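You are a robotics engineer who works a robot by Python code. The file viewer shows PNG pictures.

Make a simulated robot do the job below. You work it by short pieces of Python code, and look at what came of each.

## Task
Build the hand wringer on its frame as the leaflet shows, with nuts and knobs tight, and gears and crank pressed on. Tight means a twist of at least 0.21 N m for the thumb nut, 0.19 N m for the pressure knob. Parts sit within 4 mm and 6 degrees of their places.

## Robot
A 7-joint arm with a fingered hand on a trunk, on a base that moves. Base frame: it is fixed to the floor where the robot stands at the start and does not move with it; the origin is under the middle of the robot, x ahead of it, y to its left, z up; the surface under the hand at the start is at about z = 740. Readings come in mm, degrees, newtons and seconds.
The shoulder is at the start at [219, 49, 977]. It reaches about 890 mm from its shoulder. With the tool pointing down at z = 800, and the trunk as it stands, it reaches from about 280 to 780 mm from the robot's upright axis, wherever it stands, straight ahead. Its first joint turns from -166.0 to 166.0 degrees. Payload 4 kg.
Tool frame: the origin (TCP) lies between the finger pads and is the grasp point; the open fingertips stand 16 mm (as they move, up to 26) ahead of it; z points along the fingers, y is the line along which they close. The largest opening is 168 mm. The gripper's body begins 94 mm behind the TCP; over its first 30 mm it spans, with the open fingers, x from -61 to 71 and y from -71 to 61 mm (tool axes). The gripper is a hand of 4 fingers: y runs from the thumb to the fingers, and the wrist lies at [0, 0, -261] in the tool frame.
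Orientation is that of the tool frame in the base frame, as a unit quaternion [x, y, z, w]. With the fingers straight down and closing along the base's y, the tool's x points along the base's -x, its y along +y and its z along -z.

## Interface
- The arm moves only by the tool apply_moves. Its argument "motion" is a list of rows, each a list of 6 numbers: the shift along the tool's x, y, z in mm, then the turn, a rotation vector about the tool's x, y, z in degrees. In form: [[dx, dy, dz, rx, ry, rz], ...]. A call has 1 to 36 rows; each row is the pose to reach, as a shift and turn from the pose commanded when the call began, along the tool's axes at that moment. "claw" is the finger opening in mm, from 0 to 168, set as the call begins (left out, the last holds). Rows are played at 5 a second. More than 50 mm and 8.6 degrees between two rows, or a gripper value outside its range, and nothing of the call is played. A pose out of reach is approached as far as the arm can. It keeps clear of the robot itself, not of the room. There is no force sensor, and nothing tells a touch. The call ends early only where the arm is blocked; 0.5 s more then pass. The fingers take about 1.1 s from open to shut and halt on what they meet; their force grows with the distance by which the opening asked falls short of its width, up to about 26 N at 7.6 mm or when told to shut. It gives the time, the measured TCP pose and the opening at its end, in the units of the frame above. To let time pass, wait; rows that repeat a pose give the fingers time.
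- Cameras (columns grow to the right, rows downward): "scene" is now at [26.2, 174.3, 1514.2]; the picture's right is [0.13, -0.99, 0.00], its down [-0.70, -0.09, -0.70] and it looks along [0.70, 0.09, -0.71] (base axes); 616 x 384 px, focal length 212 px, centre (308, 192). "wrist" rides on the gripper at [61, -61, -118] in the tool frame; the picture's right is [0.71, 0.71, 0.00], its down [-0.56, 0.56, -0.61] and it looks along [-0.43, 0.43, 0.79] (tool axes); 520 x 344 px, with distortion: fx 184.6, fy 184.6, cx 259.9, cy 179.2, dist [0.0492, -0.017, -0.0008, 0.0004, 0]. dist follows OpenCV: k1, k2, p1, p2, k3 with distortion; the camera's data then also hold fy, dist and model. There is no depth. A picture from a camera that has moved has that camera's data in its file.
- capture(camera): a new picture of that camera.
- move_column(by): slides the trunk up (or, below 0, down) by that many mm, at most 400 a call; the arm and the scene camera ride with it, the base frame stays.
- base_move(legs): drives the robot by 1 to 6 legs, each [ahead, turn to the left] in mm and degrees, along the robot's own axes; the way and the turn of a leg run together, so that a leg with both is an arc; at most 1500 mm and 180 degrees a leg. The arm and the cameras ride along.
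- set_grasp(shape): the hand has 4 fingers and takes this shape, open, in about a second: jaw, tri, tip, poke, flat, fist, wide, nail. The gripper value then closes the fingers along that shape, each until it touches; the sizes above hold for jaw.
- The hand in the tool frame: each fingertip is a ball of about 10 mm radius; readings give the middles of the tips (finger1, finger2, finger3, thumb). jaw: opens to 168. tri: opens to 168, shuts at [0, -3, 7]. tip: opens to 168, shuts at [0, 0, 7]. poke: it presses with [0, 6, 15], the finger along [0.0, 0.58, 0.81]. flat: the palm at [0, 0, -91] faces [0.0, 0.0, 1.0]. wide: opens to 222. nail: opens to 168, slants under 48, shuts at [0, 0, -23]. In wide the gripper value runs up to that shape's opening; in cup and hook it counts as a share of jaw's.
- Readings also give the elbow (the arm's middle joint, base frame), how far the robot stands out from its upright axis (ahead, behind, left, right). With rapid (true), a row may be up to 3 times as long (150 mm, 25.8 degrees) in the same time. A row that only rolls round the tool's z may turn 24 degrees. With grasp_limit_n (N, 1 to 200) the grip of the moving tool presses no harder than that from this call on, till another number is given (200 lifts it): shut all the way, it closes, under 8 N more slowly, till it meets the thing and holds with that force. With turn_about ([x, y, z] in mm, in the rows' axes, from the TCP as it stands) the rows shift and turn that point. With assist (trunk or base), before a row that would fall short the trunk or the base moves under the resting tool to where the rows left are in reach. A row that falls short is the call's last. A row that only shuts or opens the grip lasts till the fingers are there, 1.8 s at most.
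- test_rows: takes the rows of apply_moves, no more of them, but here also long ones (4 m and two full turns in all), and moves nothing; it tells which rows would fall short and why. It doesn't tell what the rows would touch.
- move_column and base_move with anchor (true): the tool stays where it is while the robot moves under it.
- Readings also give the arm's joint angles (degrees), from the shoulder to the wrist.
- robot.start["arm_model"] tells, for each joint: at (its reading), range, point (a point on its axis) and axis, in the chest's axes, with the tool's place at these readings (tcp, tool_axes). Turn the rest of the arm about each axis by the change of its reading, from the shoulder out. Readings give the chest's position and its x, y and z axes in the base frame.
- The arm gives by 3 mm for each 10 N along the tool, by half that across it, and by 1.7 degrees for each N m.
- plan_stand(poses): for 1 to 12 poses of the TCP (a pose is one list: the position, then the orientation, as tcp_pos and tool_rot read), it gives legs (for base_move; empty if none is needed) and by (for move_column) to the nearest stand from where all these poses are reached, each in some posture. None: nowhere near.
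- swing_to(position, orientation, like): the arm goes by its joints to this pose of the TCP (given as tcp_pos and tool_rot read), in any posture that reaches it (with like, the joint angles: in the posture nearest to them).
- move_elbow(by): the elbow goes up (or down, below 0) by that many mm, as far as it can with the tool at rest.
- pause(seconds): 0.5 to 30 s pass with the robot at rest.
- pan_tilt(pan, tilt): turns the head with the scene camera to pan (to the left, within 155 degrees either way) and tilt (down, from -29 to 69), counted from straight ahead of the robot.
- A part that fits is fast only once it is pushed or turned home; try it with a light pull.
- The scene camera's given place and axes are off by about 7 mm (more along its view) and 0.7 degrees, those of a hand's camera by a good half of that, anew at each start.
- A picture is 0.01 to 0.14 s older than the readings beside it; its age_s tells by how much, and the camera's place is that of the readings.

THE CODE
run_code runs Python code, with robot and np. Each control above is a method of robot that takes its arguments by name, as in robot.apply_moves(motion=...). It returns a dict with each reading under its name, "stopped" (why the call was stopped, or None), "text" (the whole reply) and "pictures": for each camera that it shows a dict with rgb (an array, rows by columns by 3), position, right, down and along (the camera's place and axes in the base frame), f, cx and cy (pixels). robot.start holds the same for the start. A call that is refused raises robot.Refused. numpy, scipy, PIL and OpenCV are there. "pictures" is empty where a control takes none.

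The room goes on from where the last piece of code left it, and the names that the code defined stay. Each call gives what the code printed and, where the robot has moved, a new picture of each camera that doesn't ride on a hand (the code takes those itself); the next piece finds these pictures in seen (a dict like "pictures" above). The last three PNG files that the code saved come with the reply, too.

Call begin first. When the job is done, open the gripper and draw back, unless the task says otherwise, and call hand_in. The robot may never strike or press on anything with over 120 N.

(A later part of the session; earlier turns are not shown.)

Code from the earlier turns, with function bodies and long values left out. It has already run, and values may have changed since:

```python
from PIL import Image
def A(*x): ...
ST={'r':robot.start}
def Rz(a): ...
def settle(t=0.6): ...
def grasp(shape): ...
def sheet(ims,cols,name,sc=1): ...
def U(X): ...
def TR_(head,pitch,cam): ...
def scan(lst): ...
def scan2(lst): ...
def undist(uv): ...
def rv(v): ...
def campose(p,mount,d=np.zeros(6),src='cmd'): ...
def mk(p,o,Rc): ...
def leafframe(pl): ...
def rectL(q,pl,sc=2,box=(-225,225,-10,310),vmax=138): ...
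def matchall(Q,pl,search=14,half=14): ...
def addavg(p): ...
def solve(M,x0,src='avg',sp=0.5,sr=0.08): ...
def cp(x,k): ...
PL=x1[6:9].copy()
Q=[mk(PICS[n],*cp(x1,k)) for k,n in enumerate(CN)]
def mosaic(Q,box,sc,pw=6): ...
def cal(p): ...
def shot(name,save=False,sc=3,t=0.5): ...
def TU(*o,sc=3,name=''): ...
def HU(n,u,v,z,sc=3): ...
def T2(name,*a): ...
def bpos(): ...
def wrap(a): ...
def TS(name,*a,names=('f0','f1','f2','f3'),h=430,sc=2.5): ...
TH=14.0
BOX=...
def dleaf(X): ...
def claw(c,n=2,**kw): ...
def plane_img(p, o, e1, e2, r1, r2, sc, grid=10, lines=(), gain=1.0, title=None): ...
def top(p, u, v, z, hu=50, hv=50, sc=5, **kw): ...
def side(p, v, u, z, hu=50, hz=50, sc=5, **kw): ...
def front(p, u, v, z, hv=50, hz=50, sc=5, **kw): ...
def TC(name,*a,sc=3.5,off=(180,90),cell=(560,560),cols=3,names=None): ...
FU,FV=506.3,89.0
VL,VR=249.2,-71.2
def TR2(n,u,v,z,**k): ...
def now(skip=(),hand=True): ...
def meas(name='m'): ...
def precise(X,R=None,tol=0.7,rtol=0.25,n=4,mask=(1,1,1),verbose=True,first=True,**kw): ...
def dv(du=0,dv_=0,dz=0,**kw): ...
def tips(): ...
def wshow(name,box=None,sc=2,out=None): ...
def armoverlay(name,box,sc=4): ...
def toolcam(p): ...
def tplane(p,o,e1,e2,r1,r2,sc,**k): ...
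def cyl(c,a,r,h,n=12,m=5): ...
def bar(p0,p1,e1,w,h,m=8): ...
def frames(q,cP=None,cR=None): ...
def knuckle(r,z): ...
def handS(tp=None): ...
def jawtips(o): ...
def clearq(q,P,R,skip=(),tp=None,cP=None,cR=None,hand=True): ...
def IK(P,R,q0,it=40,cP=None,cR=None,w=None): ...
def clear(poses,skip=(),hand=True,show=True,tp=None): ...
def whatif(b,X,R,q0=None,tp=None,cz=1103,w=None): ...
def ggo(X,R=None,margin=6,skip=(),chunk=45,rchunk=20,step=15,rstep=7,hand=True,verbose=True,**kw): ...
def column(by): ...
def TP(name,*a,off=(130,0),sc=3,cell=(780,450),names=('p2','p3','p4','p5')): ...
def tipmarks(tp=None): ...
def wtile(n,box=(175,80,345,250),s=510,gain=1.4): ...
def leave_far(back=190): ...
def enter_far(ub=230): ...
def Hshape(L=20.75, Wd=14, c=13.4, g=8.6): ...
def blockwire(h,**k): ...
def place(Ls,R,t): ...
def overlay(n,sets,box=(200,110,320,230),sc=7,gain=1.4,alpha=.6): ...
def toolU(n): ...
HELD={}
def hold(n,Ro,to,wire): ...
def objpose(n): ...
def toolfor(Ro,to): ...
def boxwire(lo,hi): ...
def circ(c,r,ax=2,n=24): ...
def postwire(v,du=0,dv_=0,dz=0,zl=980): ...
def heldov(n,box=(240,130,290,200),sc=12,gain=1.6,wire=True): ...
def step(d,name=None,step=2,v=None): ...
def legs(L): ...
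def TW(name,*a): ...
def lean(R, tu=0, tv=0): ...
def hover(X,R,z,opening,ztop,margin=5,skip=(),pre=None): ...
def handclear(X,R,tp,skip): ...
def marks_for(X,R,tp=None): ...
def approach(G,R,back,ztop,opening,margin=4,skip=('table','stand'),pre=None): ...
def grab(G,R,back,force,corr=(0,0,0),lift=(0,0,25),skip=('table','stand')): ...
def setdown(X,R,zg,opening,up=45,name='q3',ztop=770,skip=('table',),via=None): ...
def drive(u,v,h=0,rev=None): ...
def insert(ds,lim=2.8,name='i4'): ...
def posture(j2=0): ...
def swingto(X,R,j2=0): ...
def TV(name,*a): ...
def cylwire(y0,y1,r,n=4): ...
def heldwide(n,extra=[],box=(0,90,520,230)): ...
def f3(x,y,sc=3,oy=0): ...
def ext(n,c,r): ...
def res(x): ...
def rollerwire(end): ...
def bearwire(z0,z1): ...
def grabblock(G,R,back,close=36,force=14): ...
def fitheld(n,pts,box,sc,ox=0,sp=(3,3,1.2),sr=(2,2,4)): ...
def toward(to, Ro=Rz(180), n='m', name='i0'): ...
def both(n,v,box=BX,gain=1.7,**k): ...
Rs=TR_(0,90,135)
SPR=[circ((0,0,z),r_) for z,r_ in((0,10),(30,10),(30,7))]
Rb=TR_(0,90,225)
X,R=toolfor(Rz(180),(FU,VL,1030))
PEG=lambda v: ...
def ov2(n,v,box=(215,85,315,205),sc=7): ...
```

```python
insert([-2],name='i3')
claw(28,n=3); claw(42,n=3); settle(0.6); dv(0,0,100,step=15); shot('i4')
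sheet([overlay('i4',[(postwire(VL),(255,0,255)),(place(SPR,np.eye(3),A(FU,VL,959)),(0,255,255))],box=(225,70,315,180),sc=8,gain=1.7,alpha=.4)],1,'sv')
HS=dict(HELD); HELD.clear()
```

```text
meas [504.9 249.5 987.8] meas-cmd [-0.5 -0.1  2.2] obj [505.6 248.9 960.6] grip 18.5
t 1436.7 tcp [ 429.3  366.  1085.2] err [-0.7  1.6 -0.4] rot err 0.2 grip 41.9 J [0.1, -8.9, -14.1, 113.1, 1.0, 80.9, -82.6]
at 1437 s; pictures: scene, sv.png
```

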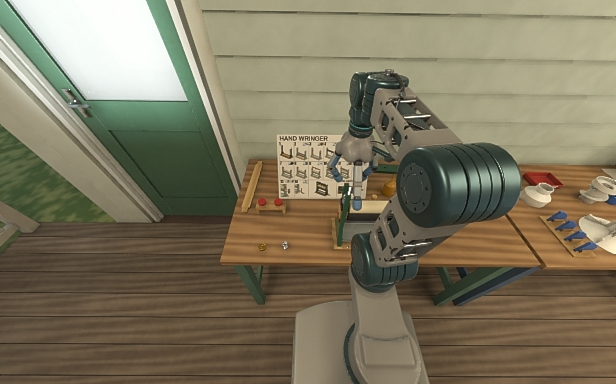

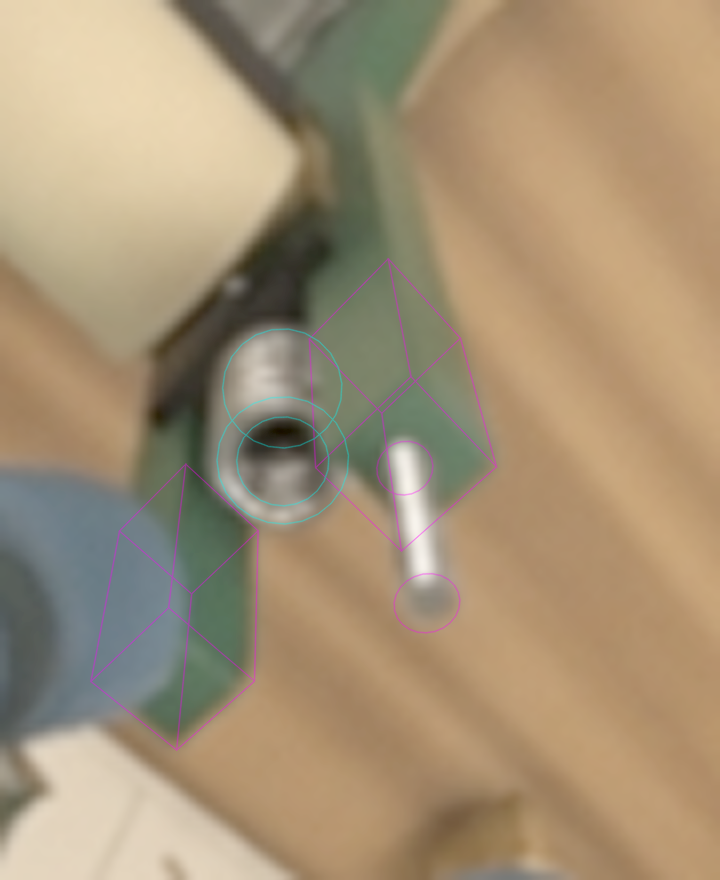

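```python
BOX['sprL']=((495,238,960),(517,260,991))
ggo((480,420,1075),Rb,chunk=80,step=25,verbose=False,margin=5)
ggo((445.5,468,880),Rb,chunk=80,step=25)
approach((445.5,468,768),Rb,38,771,40,skip=('table','stand','springB'))
```

```text
clear [('knobs', (82, 'tip', 0)), ('springB', (93, 'tip', 0)), ('nutB', (119, 'tip', 0)), ('table', (122, 'tip', 0))] q [-25. -16.   9. 133.   0.  38. -50.] ikerr 0.0
at [445.  467.6 806.3] err [-0.5 -0.4  0.3] rot [0.24, 0.02, 0.12] iters 2 cmd off [-0.9 -0.9 -0. ]
clear [('knobs', (32, 'tip', 0)), ('nutB', (57, 'tip', 0)), ('stackL', (135, 'fing', 0)), ('footL', (136, 'fing', 0))] q [-25. -16.  24. 135.  -0.  22. -50.] ikerr 0.0
at 1450 s; pictures: scene, sv.png
```

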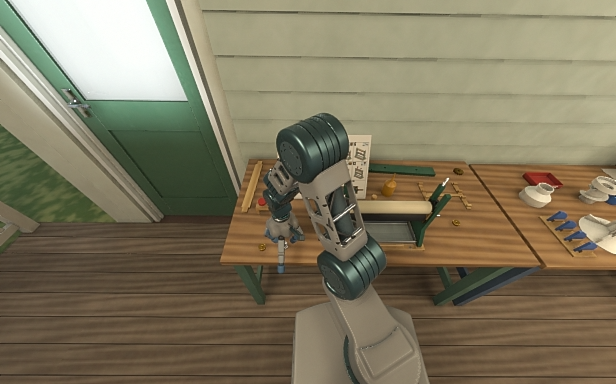

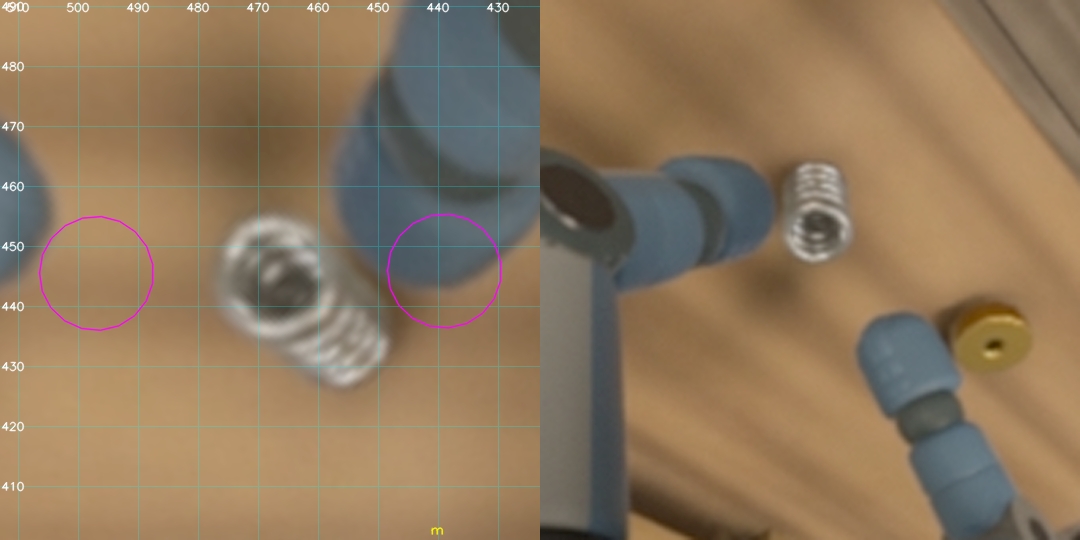

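```python
G=(445.0,467.3,768)
grabblock(G,Rb,38,close=0,force=6)
P,R=toolU('q1'); hold('q1',Rz(180),(P[0],P[1],741),SPR)
sheet([heldov(n,box=(225,125,295,205),sc=8) for n in('q0','q1','q2')],3,'sv')
```

```text
at [445.1 466.4 768.2] err [ 0.1 -0.9  0.2] rot [-0.19, -0.13, -0.44] iters 2 cmd off [-0.3 -1.3  0.4]
19.6 [[104.7, -0.4, 0.8], [-0.2, 19.3, 5.5], [-105.0, -0.4, 0.2], [0.7, -16.8, 5.4]]
19.2 [[97.6, 0.1, 4.5], [-0.2, 19.3, 5.5], [-96.6, -0.2, 4.9], [0.7, -16.8, 5.4]]
at 1459 s; pictures: scene, sv.png
```

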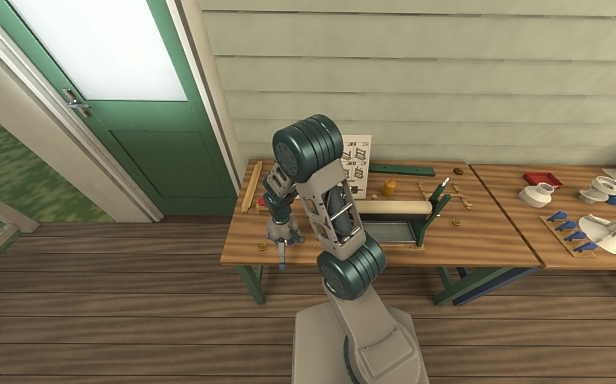

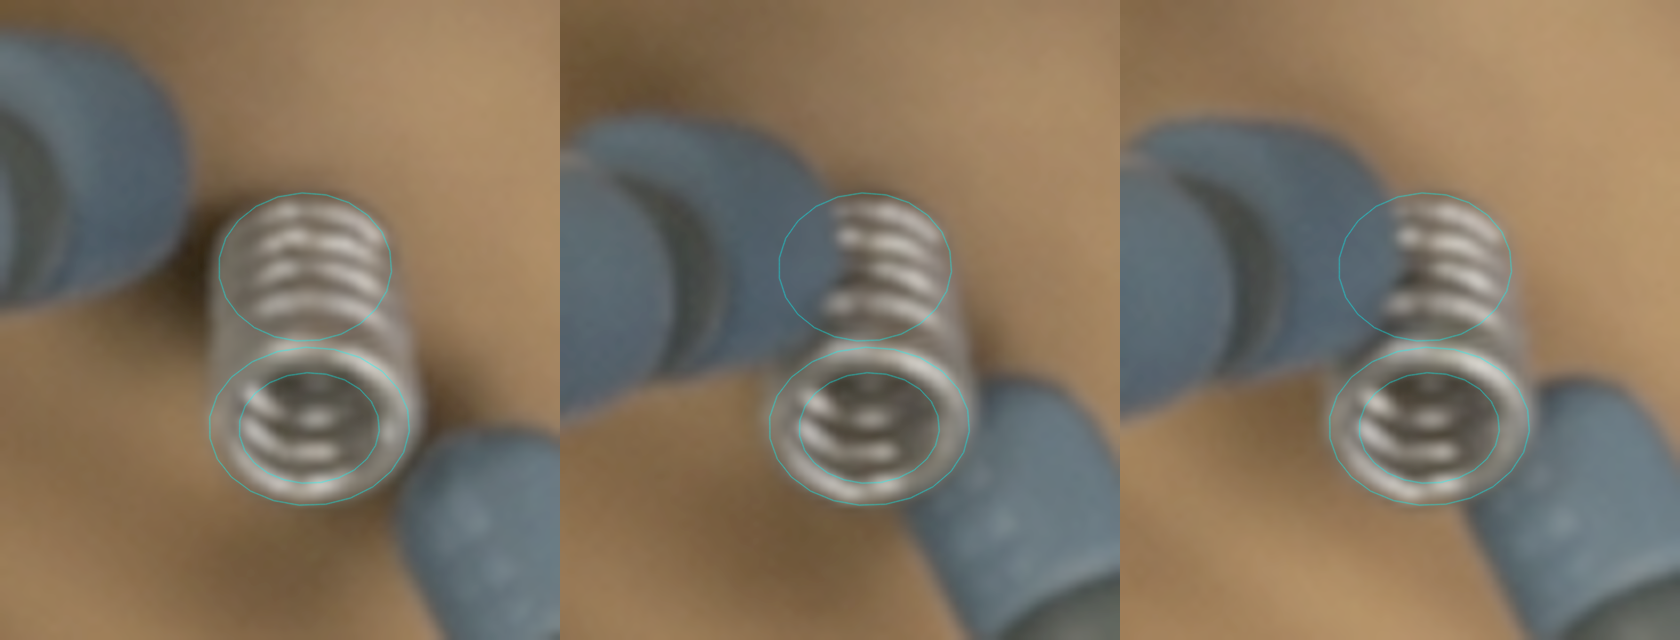

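```python
BOX.pop('springB')
Rl=lean(Rb,-10,0)
ggo((470,440,950),Rb,chunk=80,step=25,verbose=False)
ggo((500,380,1110),Rl,chunk=80,step=25)
ggo((FU,90,1110),Rl,chunk=80,step=25)
ggo((FU,VR+40,1090),Rb,chunk=80,step=25,margin=3)
ggo((FU,VR,1085),Rb,chunk=80,step=20,margin=3)
X,R=toolfor(Rz(180),(FU,VR,1030)); ggo(X,R,margin=2); precise(X,R,first=False)
sheet([ov2('m',VR)],1,'sv')
```

```text
clear [('studL', (99, 'fing', 0)), ('upL', (120, 'tip', 0)), ('sprL', (143, 'tip', 0)), ('footL', (153, 'link1', 0))] q [-19. -16. -17. 111.  24.  76. -79.] ikerr 0.1
clear [('studL', (119, 'fing', 0)), ('studR', (123, 'fing', 0)), ('roller2', (136, 'tip', 0)), ('upL', (140, 'tip', 0))] q [ 25.  -9. -19. 113. -12.  76. -95.] ikerr 0.1
clear [('studR', (20, 'tip', 0)), ('upR', (46, 'tip', 0)), ('stackR', (113, 'tip', 0)), ('roller2', (115, 'tip', 0))] q [  34.   -6.    1.   98.   -1.   82. -117.] ikerr 0.1
clear [('studR', (15, 'tip', 0)), ('upR', (40, 'tip', 0)), ('stackR', (107, 'tip', 0)), ('roller2', (111, 'tip', 0))] q [  38.   -5.    5.   93.   -1.   82. -122.] ikerr 0.0
clear [('studR', (12, 'tip', 0)), ('upR', (13, 'tip', 0)), ('stackR', (79, 'tip', 0)), ('roller2', (83, 'tip', 0))] q [  38.   -6.    5.   99.    1.   76. -122.] ikerr 0.0
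at [ 507.2  -71.5 1058.2] err [ 0.9 -0.3  1.3] rot [-0.08, 0.07, 0.1] iters 3 cmd off [ 0.7 -0.1  1.2]
obj [ 507.1  -71.5 1031.3]
at 1478 s; pictures: scene, sv.png
```

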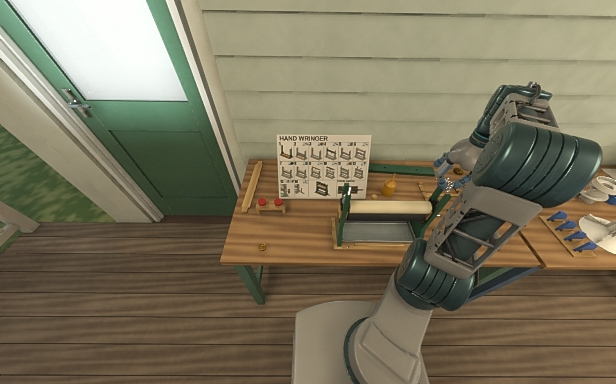

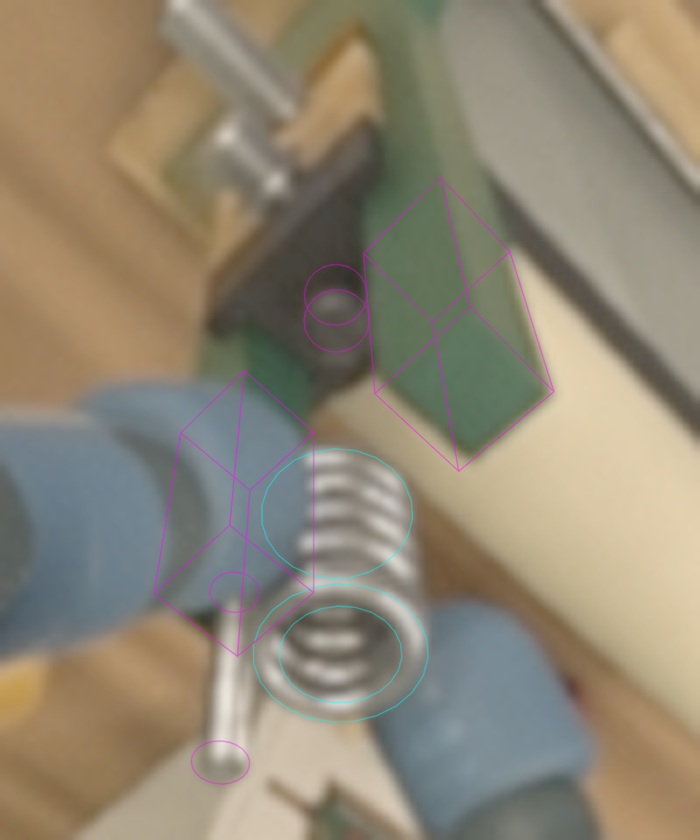

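```python
ok=insert([-15,-15,-15],lim=3.0,name='i1')
toward((FU,VR,978),n='i1',name='i2'); print(objpose('i2')[1])
toward((FU,VR,974),n='i2',name='i2'); print(objpose('i2')[1])
sheet([ov2('i1',VR,box=(225,110,300,205),sc=9),ov2('i2',VR,box=(225,110,300,205),sc=9)],2,'sv')
```

```text
meas [ 507.   -70.1 1043.7] meas-cmd [0.  1.2 0.6] obj [ 507.1  -70.1 1016.8] grip 19.9
meas [ 507.1  -70.7 1027.1] meas-cmd [ 0.1  0.6 -1. ] obj [ 507.2  -70.7 1000.2] grip 18.6
meas [ 507.2  -70.8 1013.2] meas-cmd [0.3 0.5 0.1] obj [507.4 -70.8 986.4] grip 18.6
[505.8 -72.5 978.7]
[507.  -70.9 973.2]
obj [507.4 -70.8 986.4]
obj [507.  -70.9 973.2]
at 1486 s; pictures: scene, sv.png
```

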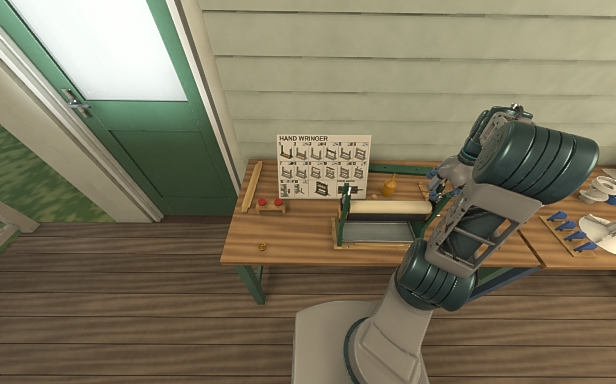

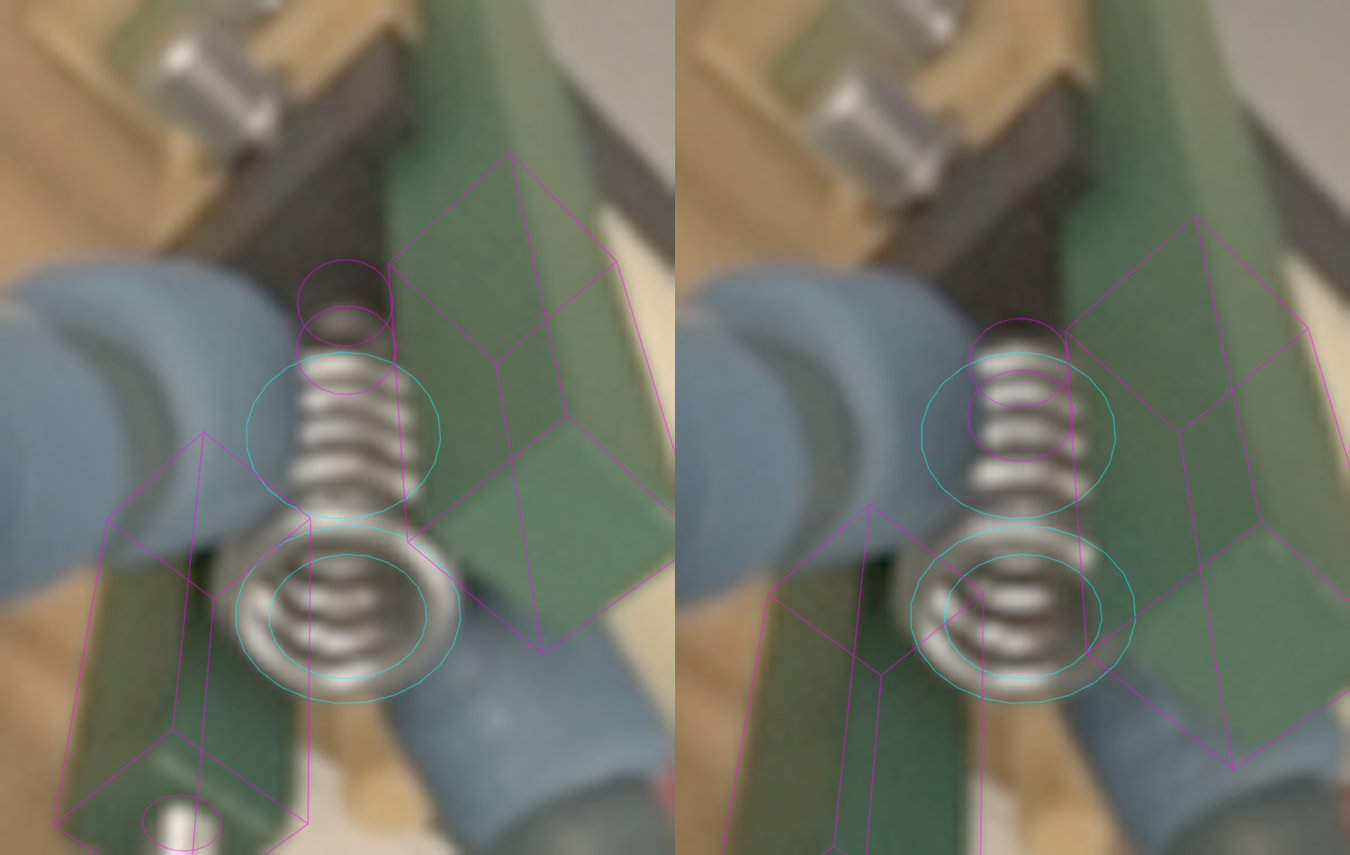

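```python
step((-.4,.4,-1),'i3')
ok=insert([-4,-4,-3],lim=2.5,name='i3')
ims=[ov2('i3',VR,box=(225,110,300,205),sc=9)]
print(ST['r']['fingertips'])
sheet(ims,1,'sv')
```

```text
meas [505.9 -70.3 999.8] meas-cmd [-0.1 -0.3  0.8] obj [506.  -70.3 973. ] grip 17.9
meas [505.6 -68.8 996.1] meas-cmd [-0.4  1.2  1. ] obj [505.8 -68.8 969.2] grip 17.9
meas [505.5 -70.5 990.4] meas-cmd [-0.5 -0.5 -0.7] obj [505.7 -70.5 963.5] grip 17.9
meas [507.3 -70.7 988.3] meas-cmd [ 1.3 -0.7  0.2] obj [507.5 -70.7 961.4] grip 18.0
obj [507.5 -70.7 961.4]
[[97.6, 0.1, 4.5], [-0.5, 17.9, 5.7], [-96.6, -0.2, 4.9], [-0.2, -16.7, 5.5]]
at 1491 s; pictures: scene, sv.png
```

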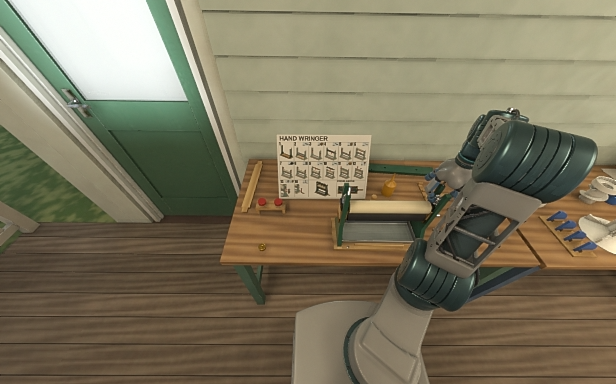

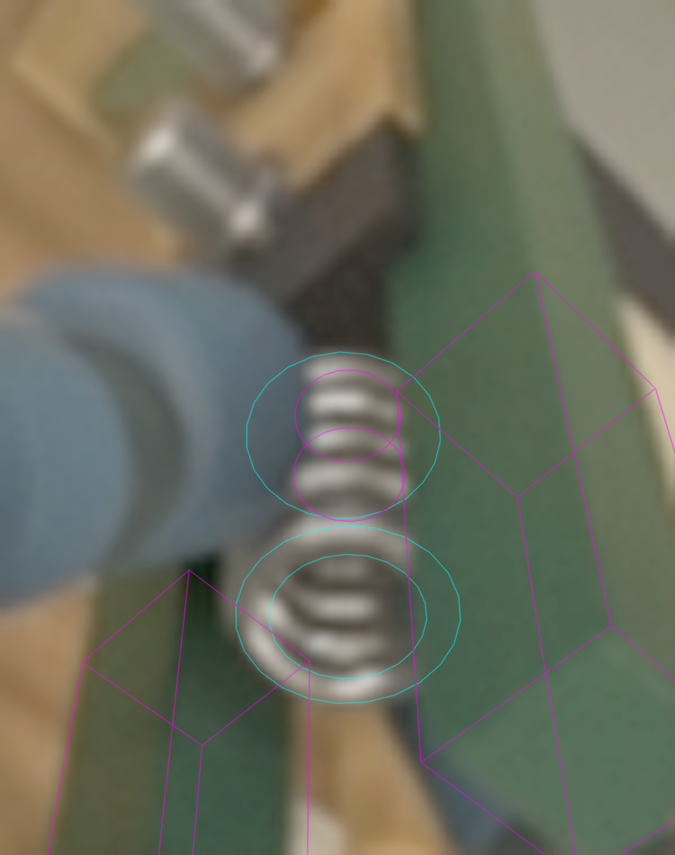

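```python
insert([-1.5],name='i3')
claw(28,n=3); claw(42,n=3); settle(0.6); dv(0,0,100,step=15); shot('i4')
sheet([overlay('i4',[(postwire(VR),(255,0,255)),(place(SPR,np.eye(3),A(FU,VR,960.5)),(0,255,255))],box=(225,70,315,180),sc=8,gain=1.7,alpha=.4)],1,'sv')
HELD.clear(); BOX['sprR']=((495,-82,960),(517,-60,991))
print(PL, type(Q), len(Q))
import glob; print(glob.glob('*.png'))
```

```text
meas [506.6 -70.6 987. ] meas-cmd [ 0.6 -0.6  0.4] obj [506.8 -70.6 960.1] grip 18.1
t 1496.7 tcp [ 507.5   54.4 1084.6] err [-0.4 -0.1 -2. ] rot err 0.2 grip 42.0 J [37.7, -5.9, 4.2, 94.1, -0.1, 81.2, -121.5] 
[-2.6  1.7 -0. ] <class 'list'> 31
['a1.png', 'p1.png', 'a3.png', 'm2.png', 'a2.png', 'sv.png', 'c0.png', 't4.png', 'sv0.png', 's.png', 'd2.png', 'w.png', 'sv1.png', 'd0.png', 'm1.png', 'o1.png', 'l0.png', 'a0.png', 'p0.png', 'c1.png', 'm3.png', 'd1.png', 'r0.png', 'shapes.png', 'sv2.png', 'm.png']
at 1497 s; pictures: scene, sv.png
```

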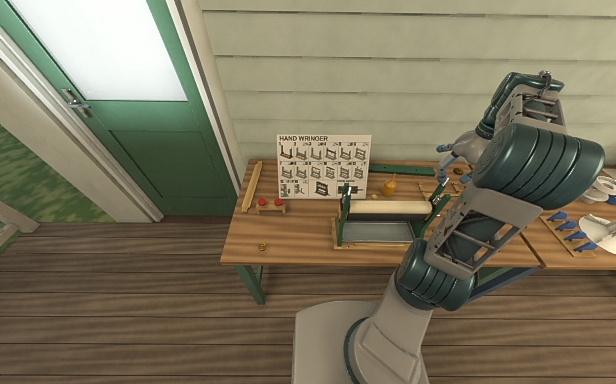

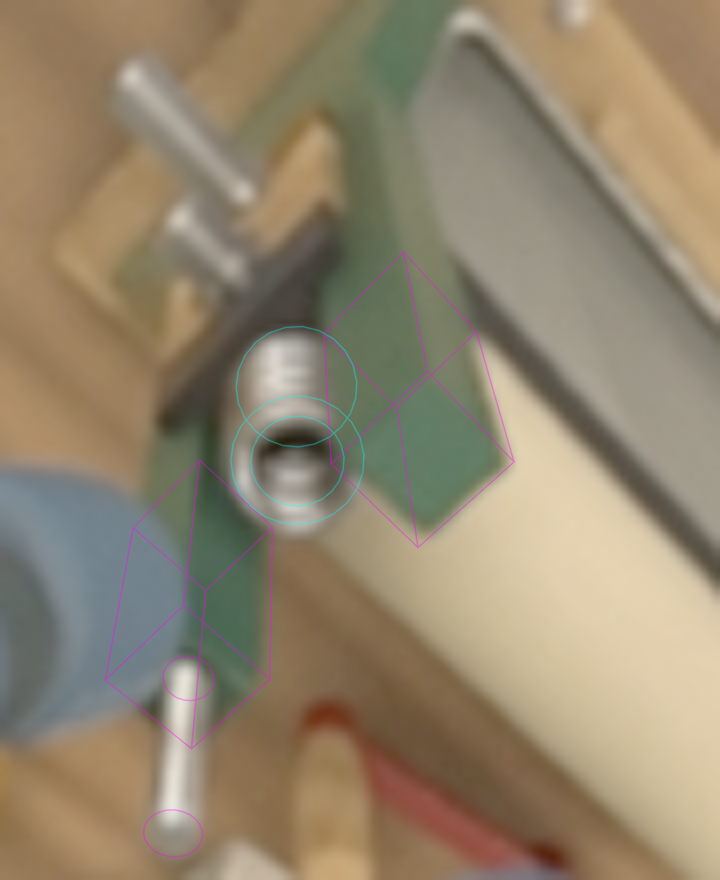

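```python
im=mosaic(Q,(-215,215,0,300),3.5); Image.fromarray(im).save('m1.png'); print(im.shape)
im=mosaic(Q,(-70,215,95,195),6.5); Image.fromarray(im).save('m2.png')
im=mosaic(Q,(-215,215,0,105),4.5); Image.fromarray(im).save('m3.png')
```

```text
(1050, 1505, 3)
at 1497 s; pictures: m1.png, m2.png, m3.png
```

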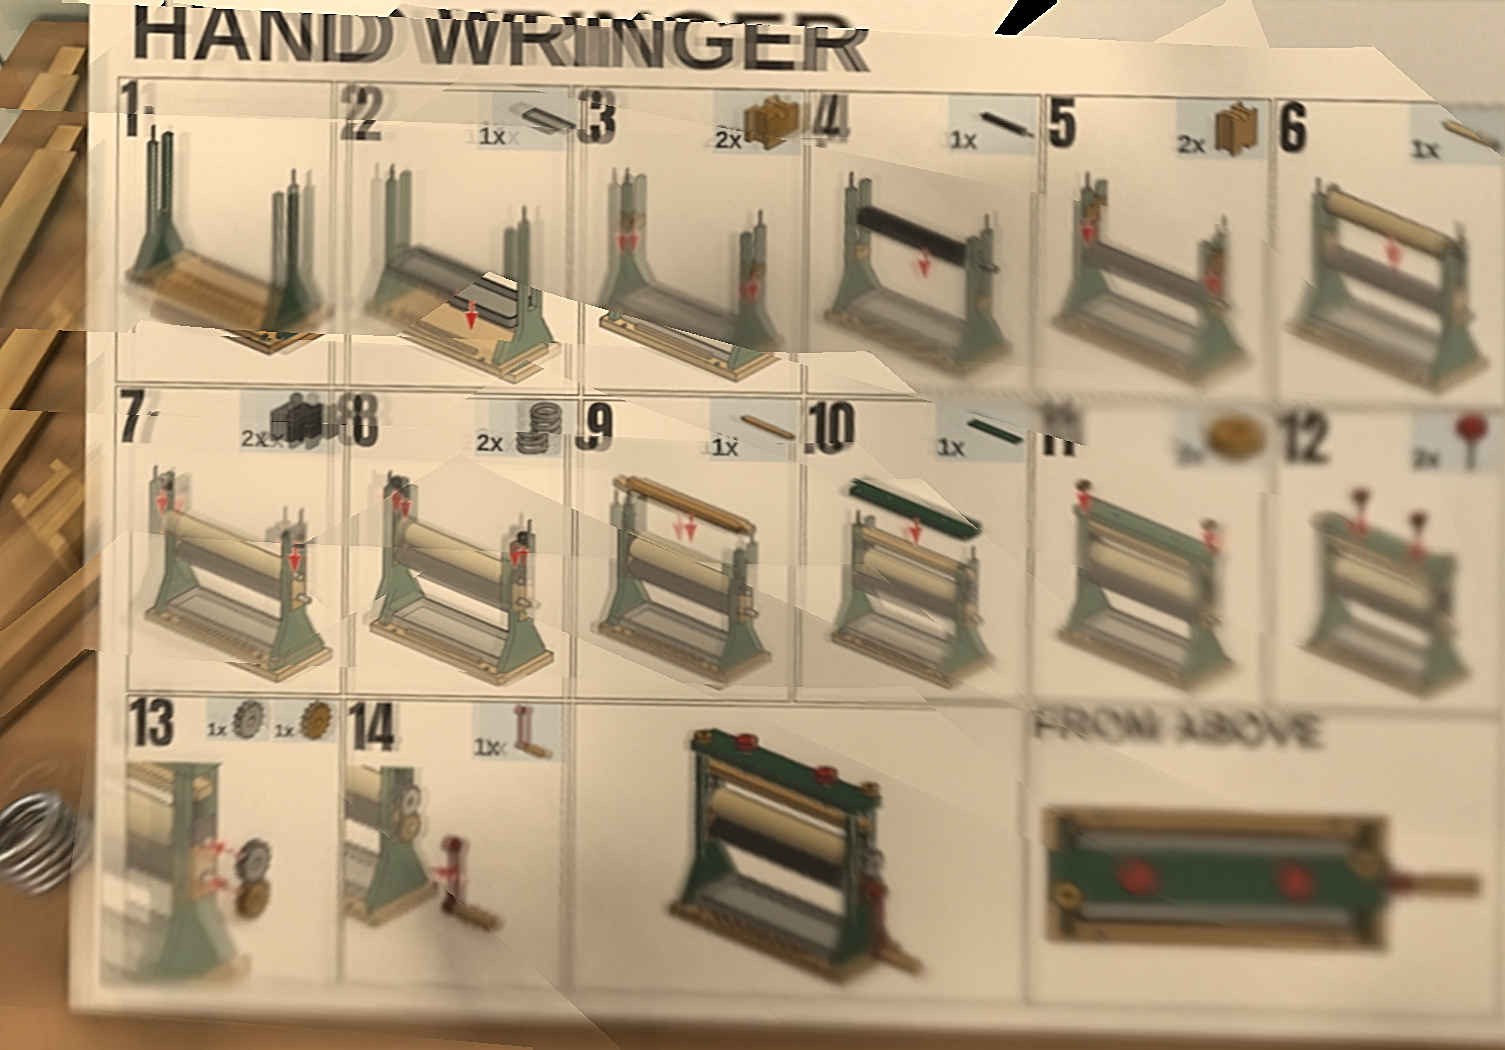

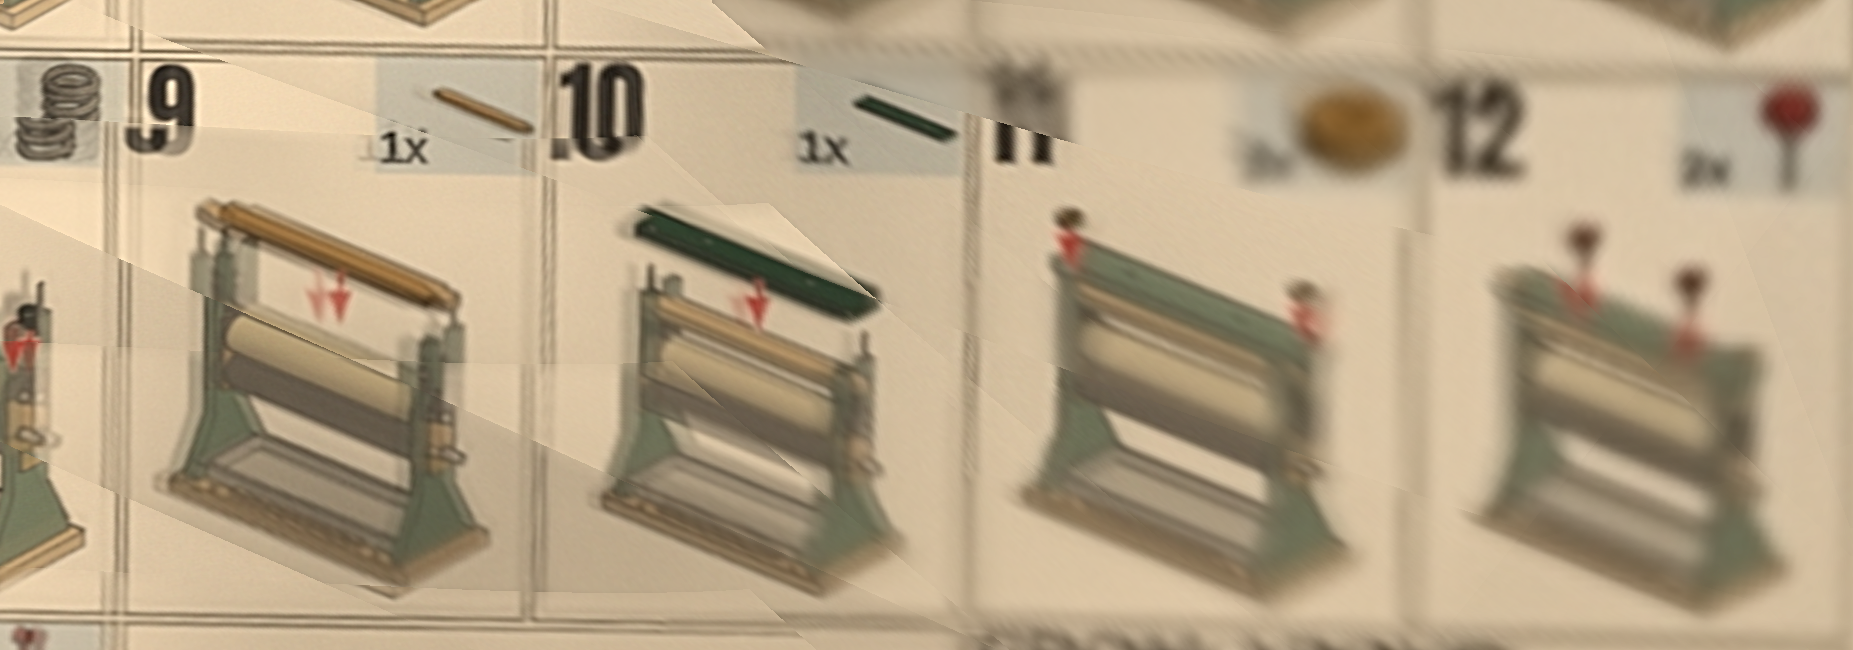

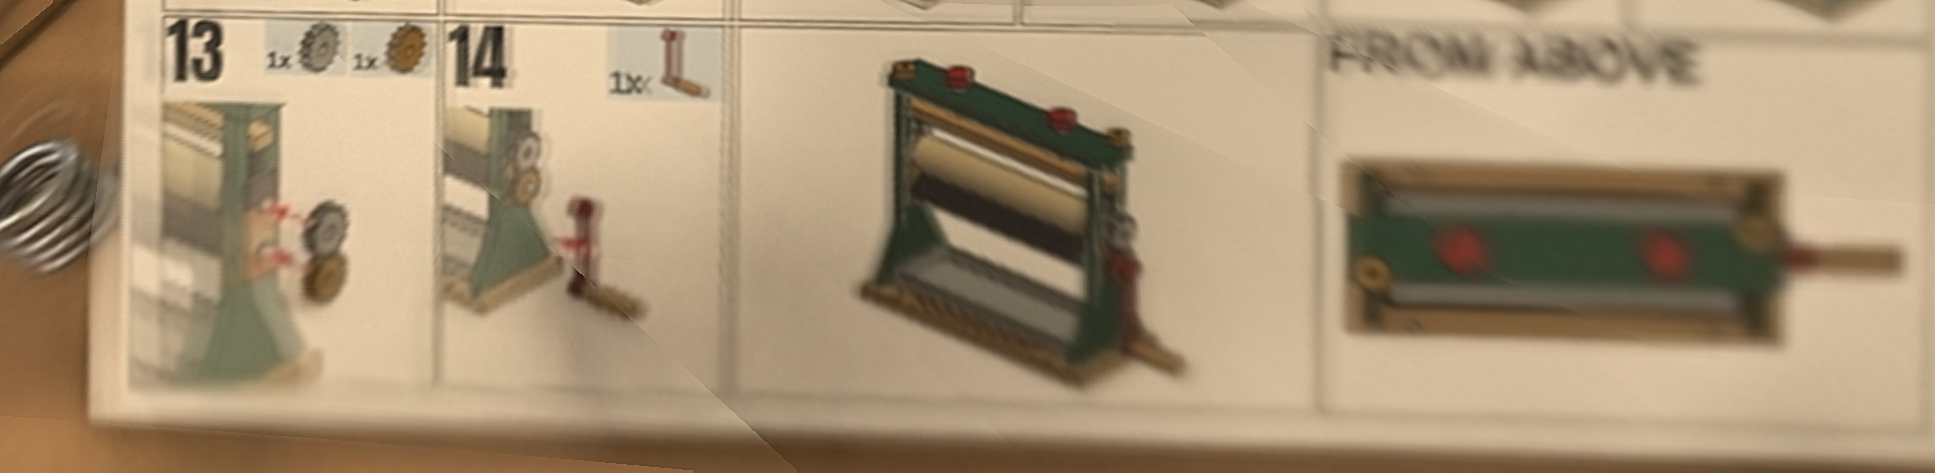

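```python
Rt=TR_(0,80,180)
ggo((490,-40,1120),lean(Rb,-10,0),chunk=80,step=25,margin=5,verbose=False)
grasp('jaw'); claw(60,grasp_limit_n=200)
u0,v0,h0=bpos()
swingto((u0+440,v0,1125),Rt)
drive(30,570,0)
legs([[100,0]])
now()
```

```text
like [ -0.   0. -34. 121.  -0.  83. -45.] 0.0 clear 47
t 1503.1 tcp [ 395.8  320.1 1125.3] err [ 0.8 -0.5  0.3] rot err 0.3 grip 58.8 J [-2.3, 2.9, -34.1, 120.9, 1.3, 83.0, -47.2] 
t 1514.9 tcp [ 314.4  677.1 1125.2] err [-0.5  0.9  0.2] rot err 0.1 grip 58.8 J [-0.9, 1.0, -34.2, 120.9, -0.3, 83.2, -45.5] 
stand [ 30.3 573.8   0.2]
base [-109.4, 564.1, 14.2] -> [-9.5, 591.6, 14.1] None stands out [497.0, 260.0, 267.0, 267.0]
t 1517.0 tcp [ 411.3  700.  1123.9] err [ 0.  -0.3 -0.5] rot err 0.0 grip 58.8 J [-0.9, 1.1, -34.2, 121.1, -0.3, 83.0, -45.5] 
stand [133.8 576.3   0.1]
clear [('table', (103, 'chest', 0)), ('nutB', (127, 'chest', 0)), ('base', (181, 'chest', 0)), ('footL', (194, 'chest', 0))] q [ -1.   2. -34. 121.   0.  83. -46.] ikerr 0.2
at 1517 s; pictures: scene
```

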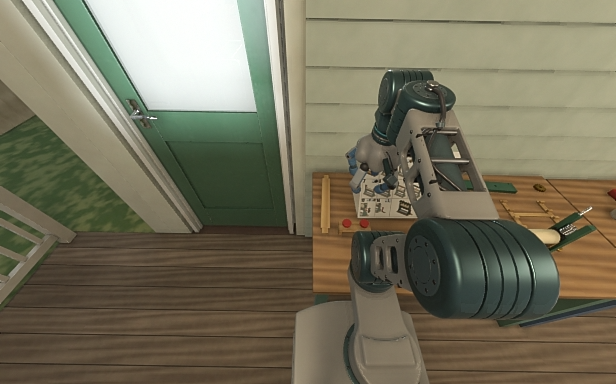

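```python
Rg=TR_(-3,90,180)
for z in(900,760): whatif(bpos(),(788,657,z),Rg,cz=ST['r']['chest position'][2])
claw(110)
ggo((720,657,960),Rg,chunk=80,step=25,margin=10); shot('b0')
ggo((788,657,880),Rg,chunk=80,step=25,margin=10); shot('b1')
ggo((900,650,860),Rg,chunk=80,step=25,margin=5) if False else None
sheet([top(n,790,657,752,200,60,2.6,grid=20,gain=1.2) for n in('b0','b1')],2,'sv'); wshow('b1')
```

```text
(np.float64(133.78196227495388), np.float64(576.2523722900087), 0.09999999999999964) (788, 657, 900) [ -4.  -5.  34.  90.   0.  56. -33.] e 0.0 [('leaf', (74, 'fing')), ('knobs', (122, 'tip')), ('nutB', (123, 'chest')), ('bar', (128, 'tip'))]
(np.float64(133.78196227495388), np.float64(576.2523722900087), 0.09999999999999964) (788, 657, 760) [ -4.  -5.  52.  90.   0.  38. -33.] e 0.2 [('bar', (-10, 'tip')), ('knobs', (68, 'fing')), ('leaf', (79, 'fing')), ('stand', (92, 'fing'))]
clear [('leaf', (93, 'fing', 0)), ('table', (103, 'chest', 0)), ('nutB', (128, 'chest', 0)), ('knobs', (135, 'tip', 0))] q [ -9.   1.  15. 105.  -0.  59. -33.] ikerr 0.0
clear [('leaf', (69, 'fing', 0)), ('knobs', (94, 'tip', 0)), ('table', (103, 'chest', 0)), ('bar', (108, 'tip', 0))] q [ -8.   1.  37.  89.  -0.  54. -34.] ikerr 0.0
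at 1525 s; pictures: scene, sv.png, b1.png
```

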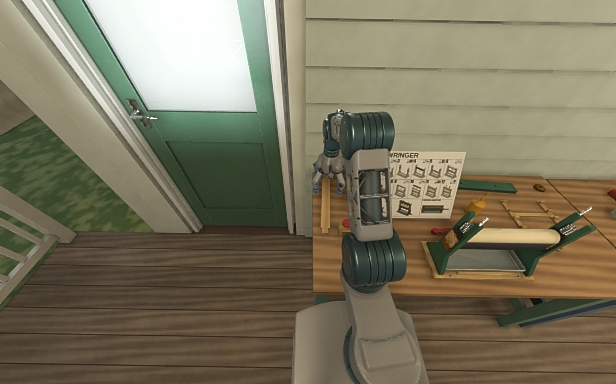

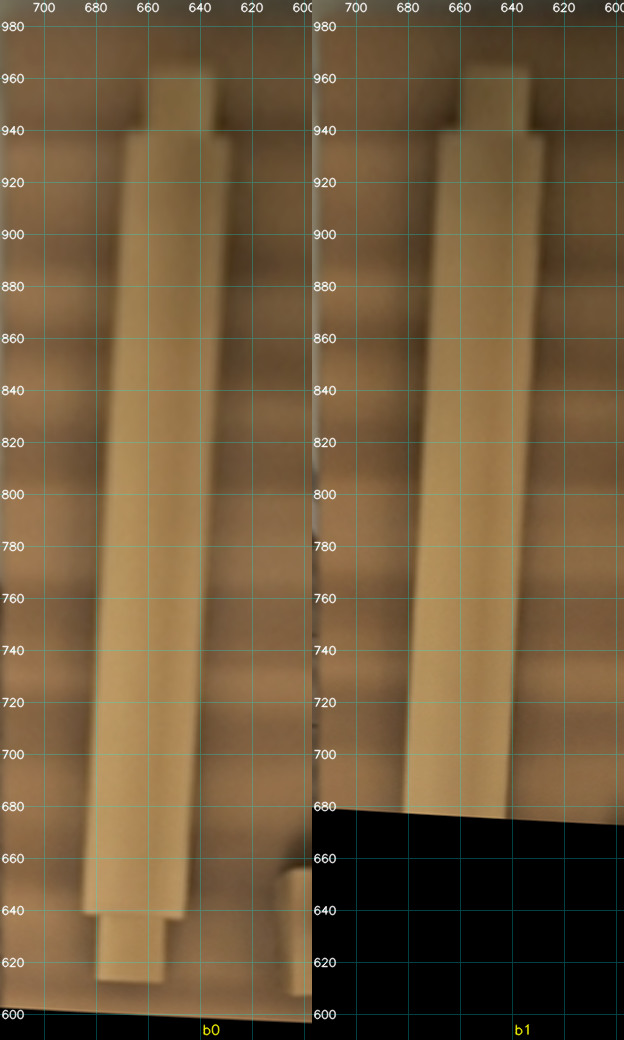

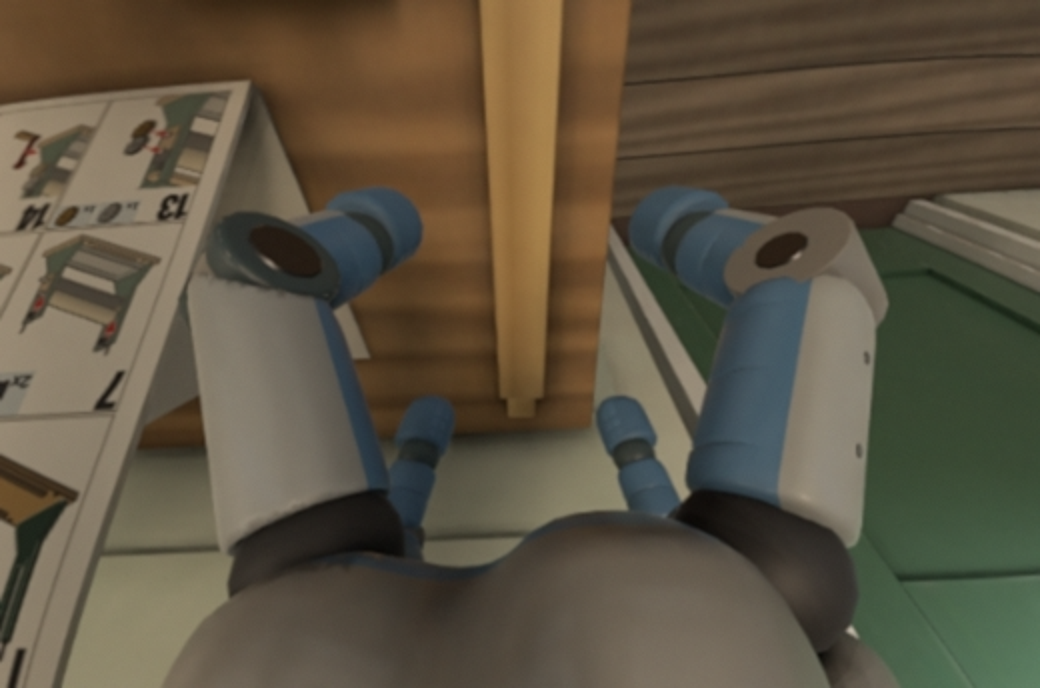

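```python
def barwire(h=12,w=20,L=150,wt=13,Lt=175):
    o=[(wt,Lt),(wt,L),(w,L),(w,-L),(wt,-L),(wt,-Lt),(-wt,-Lt),(-wt,-L),(-w,-L),(-w,L),(-wt,L),(-wt,Lt),(wt,Lt)]
    return [np.array([(x,y,z) for x,y in o]) for z in(0,h)]+[np.array([(x,y,0),(x,y,h)]) for x,y in o[:-1]]
BARW=barwire(); Ro=Rz(-93.33); to=A(788.5,656.8,741)
ggo((640,690,850),TR_(-3,90,180),chunk=80,step=25,margin=8); shot('b2')
ggo((700,720,800),TR_(-3,90,135),chunk=80,step=25,margin=8); shot('b3')
sheet([overlay(n,[(place(BARW,Ro,to),(0,255,255))],box=(130,0,390,250),sc=3.5,alpha=.4) for n in('b2','b3')],2,'sv')
```

```text
clear [('knobs', (40, 'tip', 0)), ('bar', (80, 'tip', 0)), ('table', (94, 'tip', 0)), ('leaf', (125, 'fing', 0))] q [-13.  -1.  17. 130.   0.  33. -27.] ikerr 0.0
clear [('bar', (30, 'tip', 0)), ('knobs', (40, 'tip', 0)), ('table', (43, 'tip', 0)), ('leaf', (119, 'fing', 0))] q [-20.   7.  35. 112.   0.  32.  16.] ikerr 0.0
at 1532 s; pictures: scene, sv.png
```

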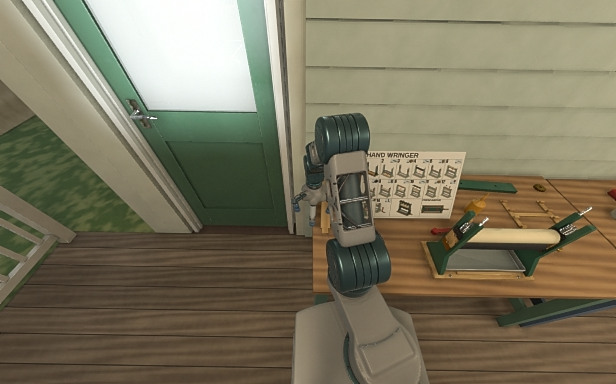

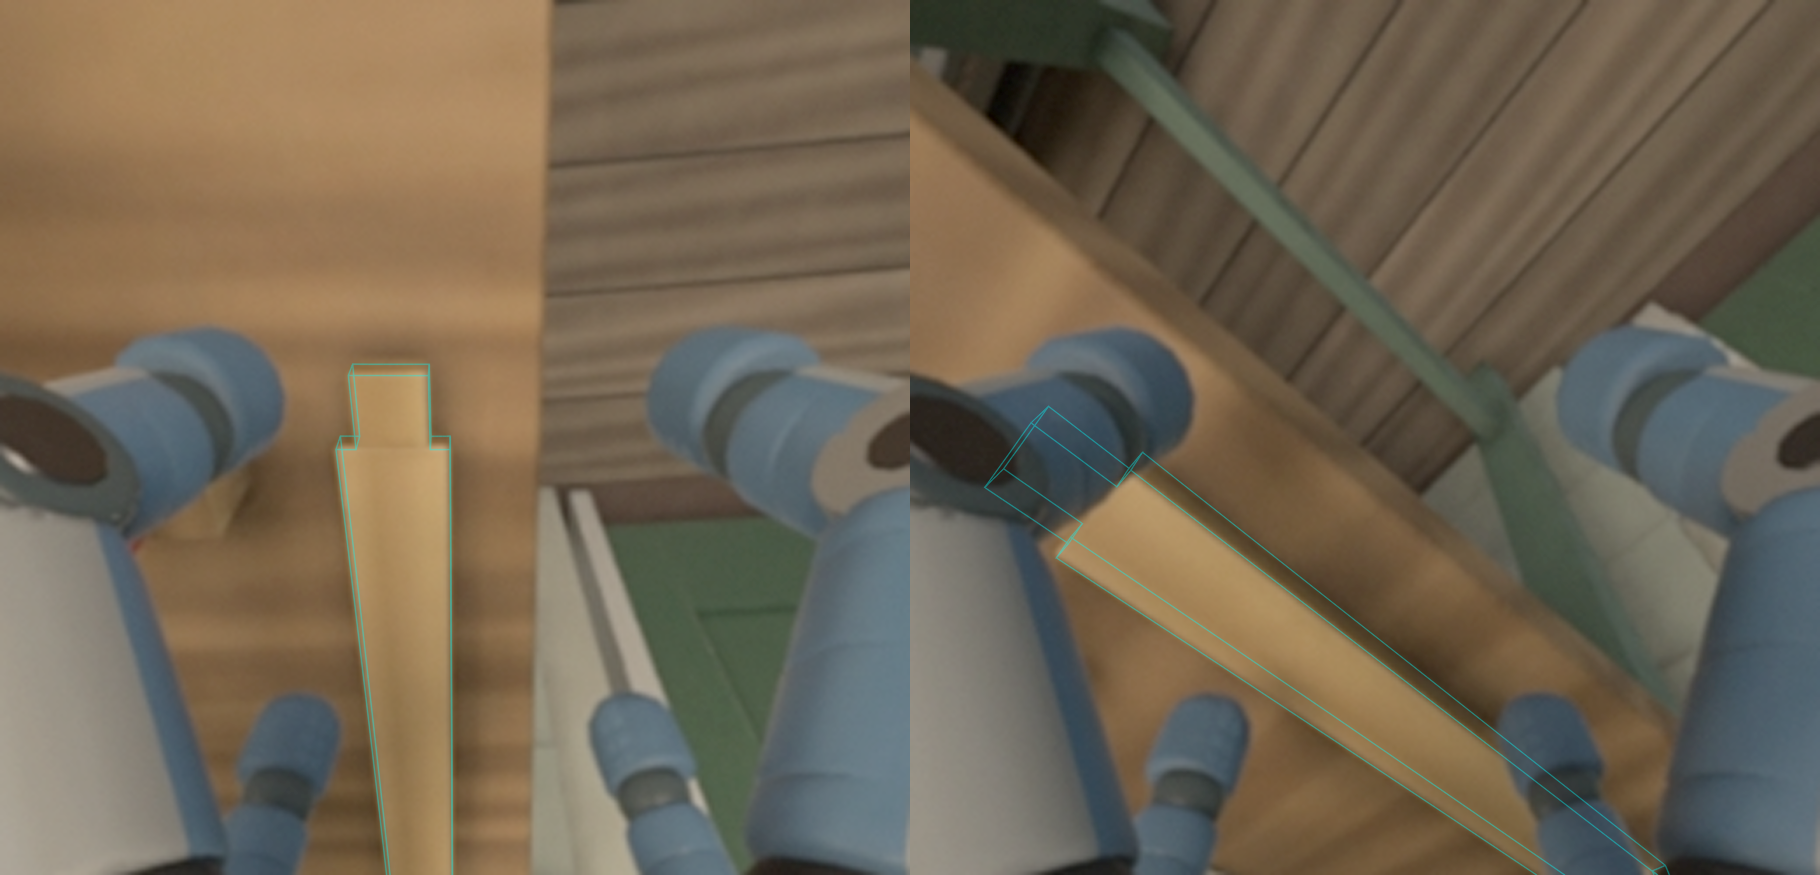

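```python
Rg=TR_(-3.33,90,90); G=(788.5,656.8,758.5)
ggo((760,680,860),TR_(-3.3,90,110),chunk=80,step=25,margin=8,verbose=False)
approach(G,Rg,35,753,88,skip=('table','stand','bar'),pre=(788.5,656.8,850))
im=overlay('m',[(place(BARW,Ro,to),(0,255,255))],box=(0,60,520,230),sc=3.4,alpha=.4); sheet([im],1,'sv1')
```

```text
at [789.  656.3 793.8] err [ 0.5 -0.5  0.3] rot [-0.06, 0.17, -0.14] iters 0 cmd off [0. 0. 0.]
clear [('knobs', (69, 'fing', 0)), ('leaf', (75, 'fing', 0)), ('nutB', (127, 'chest', 0)), ('wall', (151, 'fing', 0))] q [-18.  14.  49.  88.   0.  44.  52.] ikerr 0.0
at 1540 s; pictures: scene, sv.png, sv1.png
```

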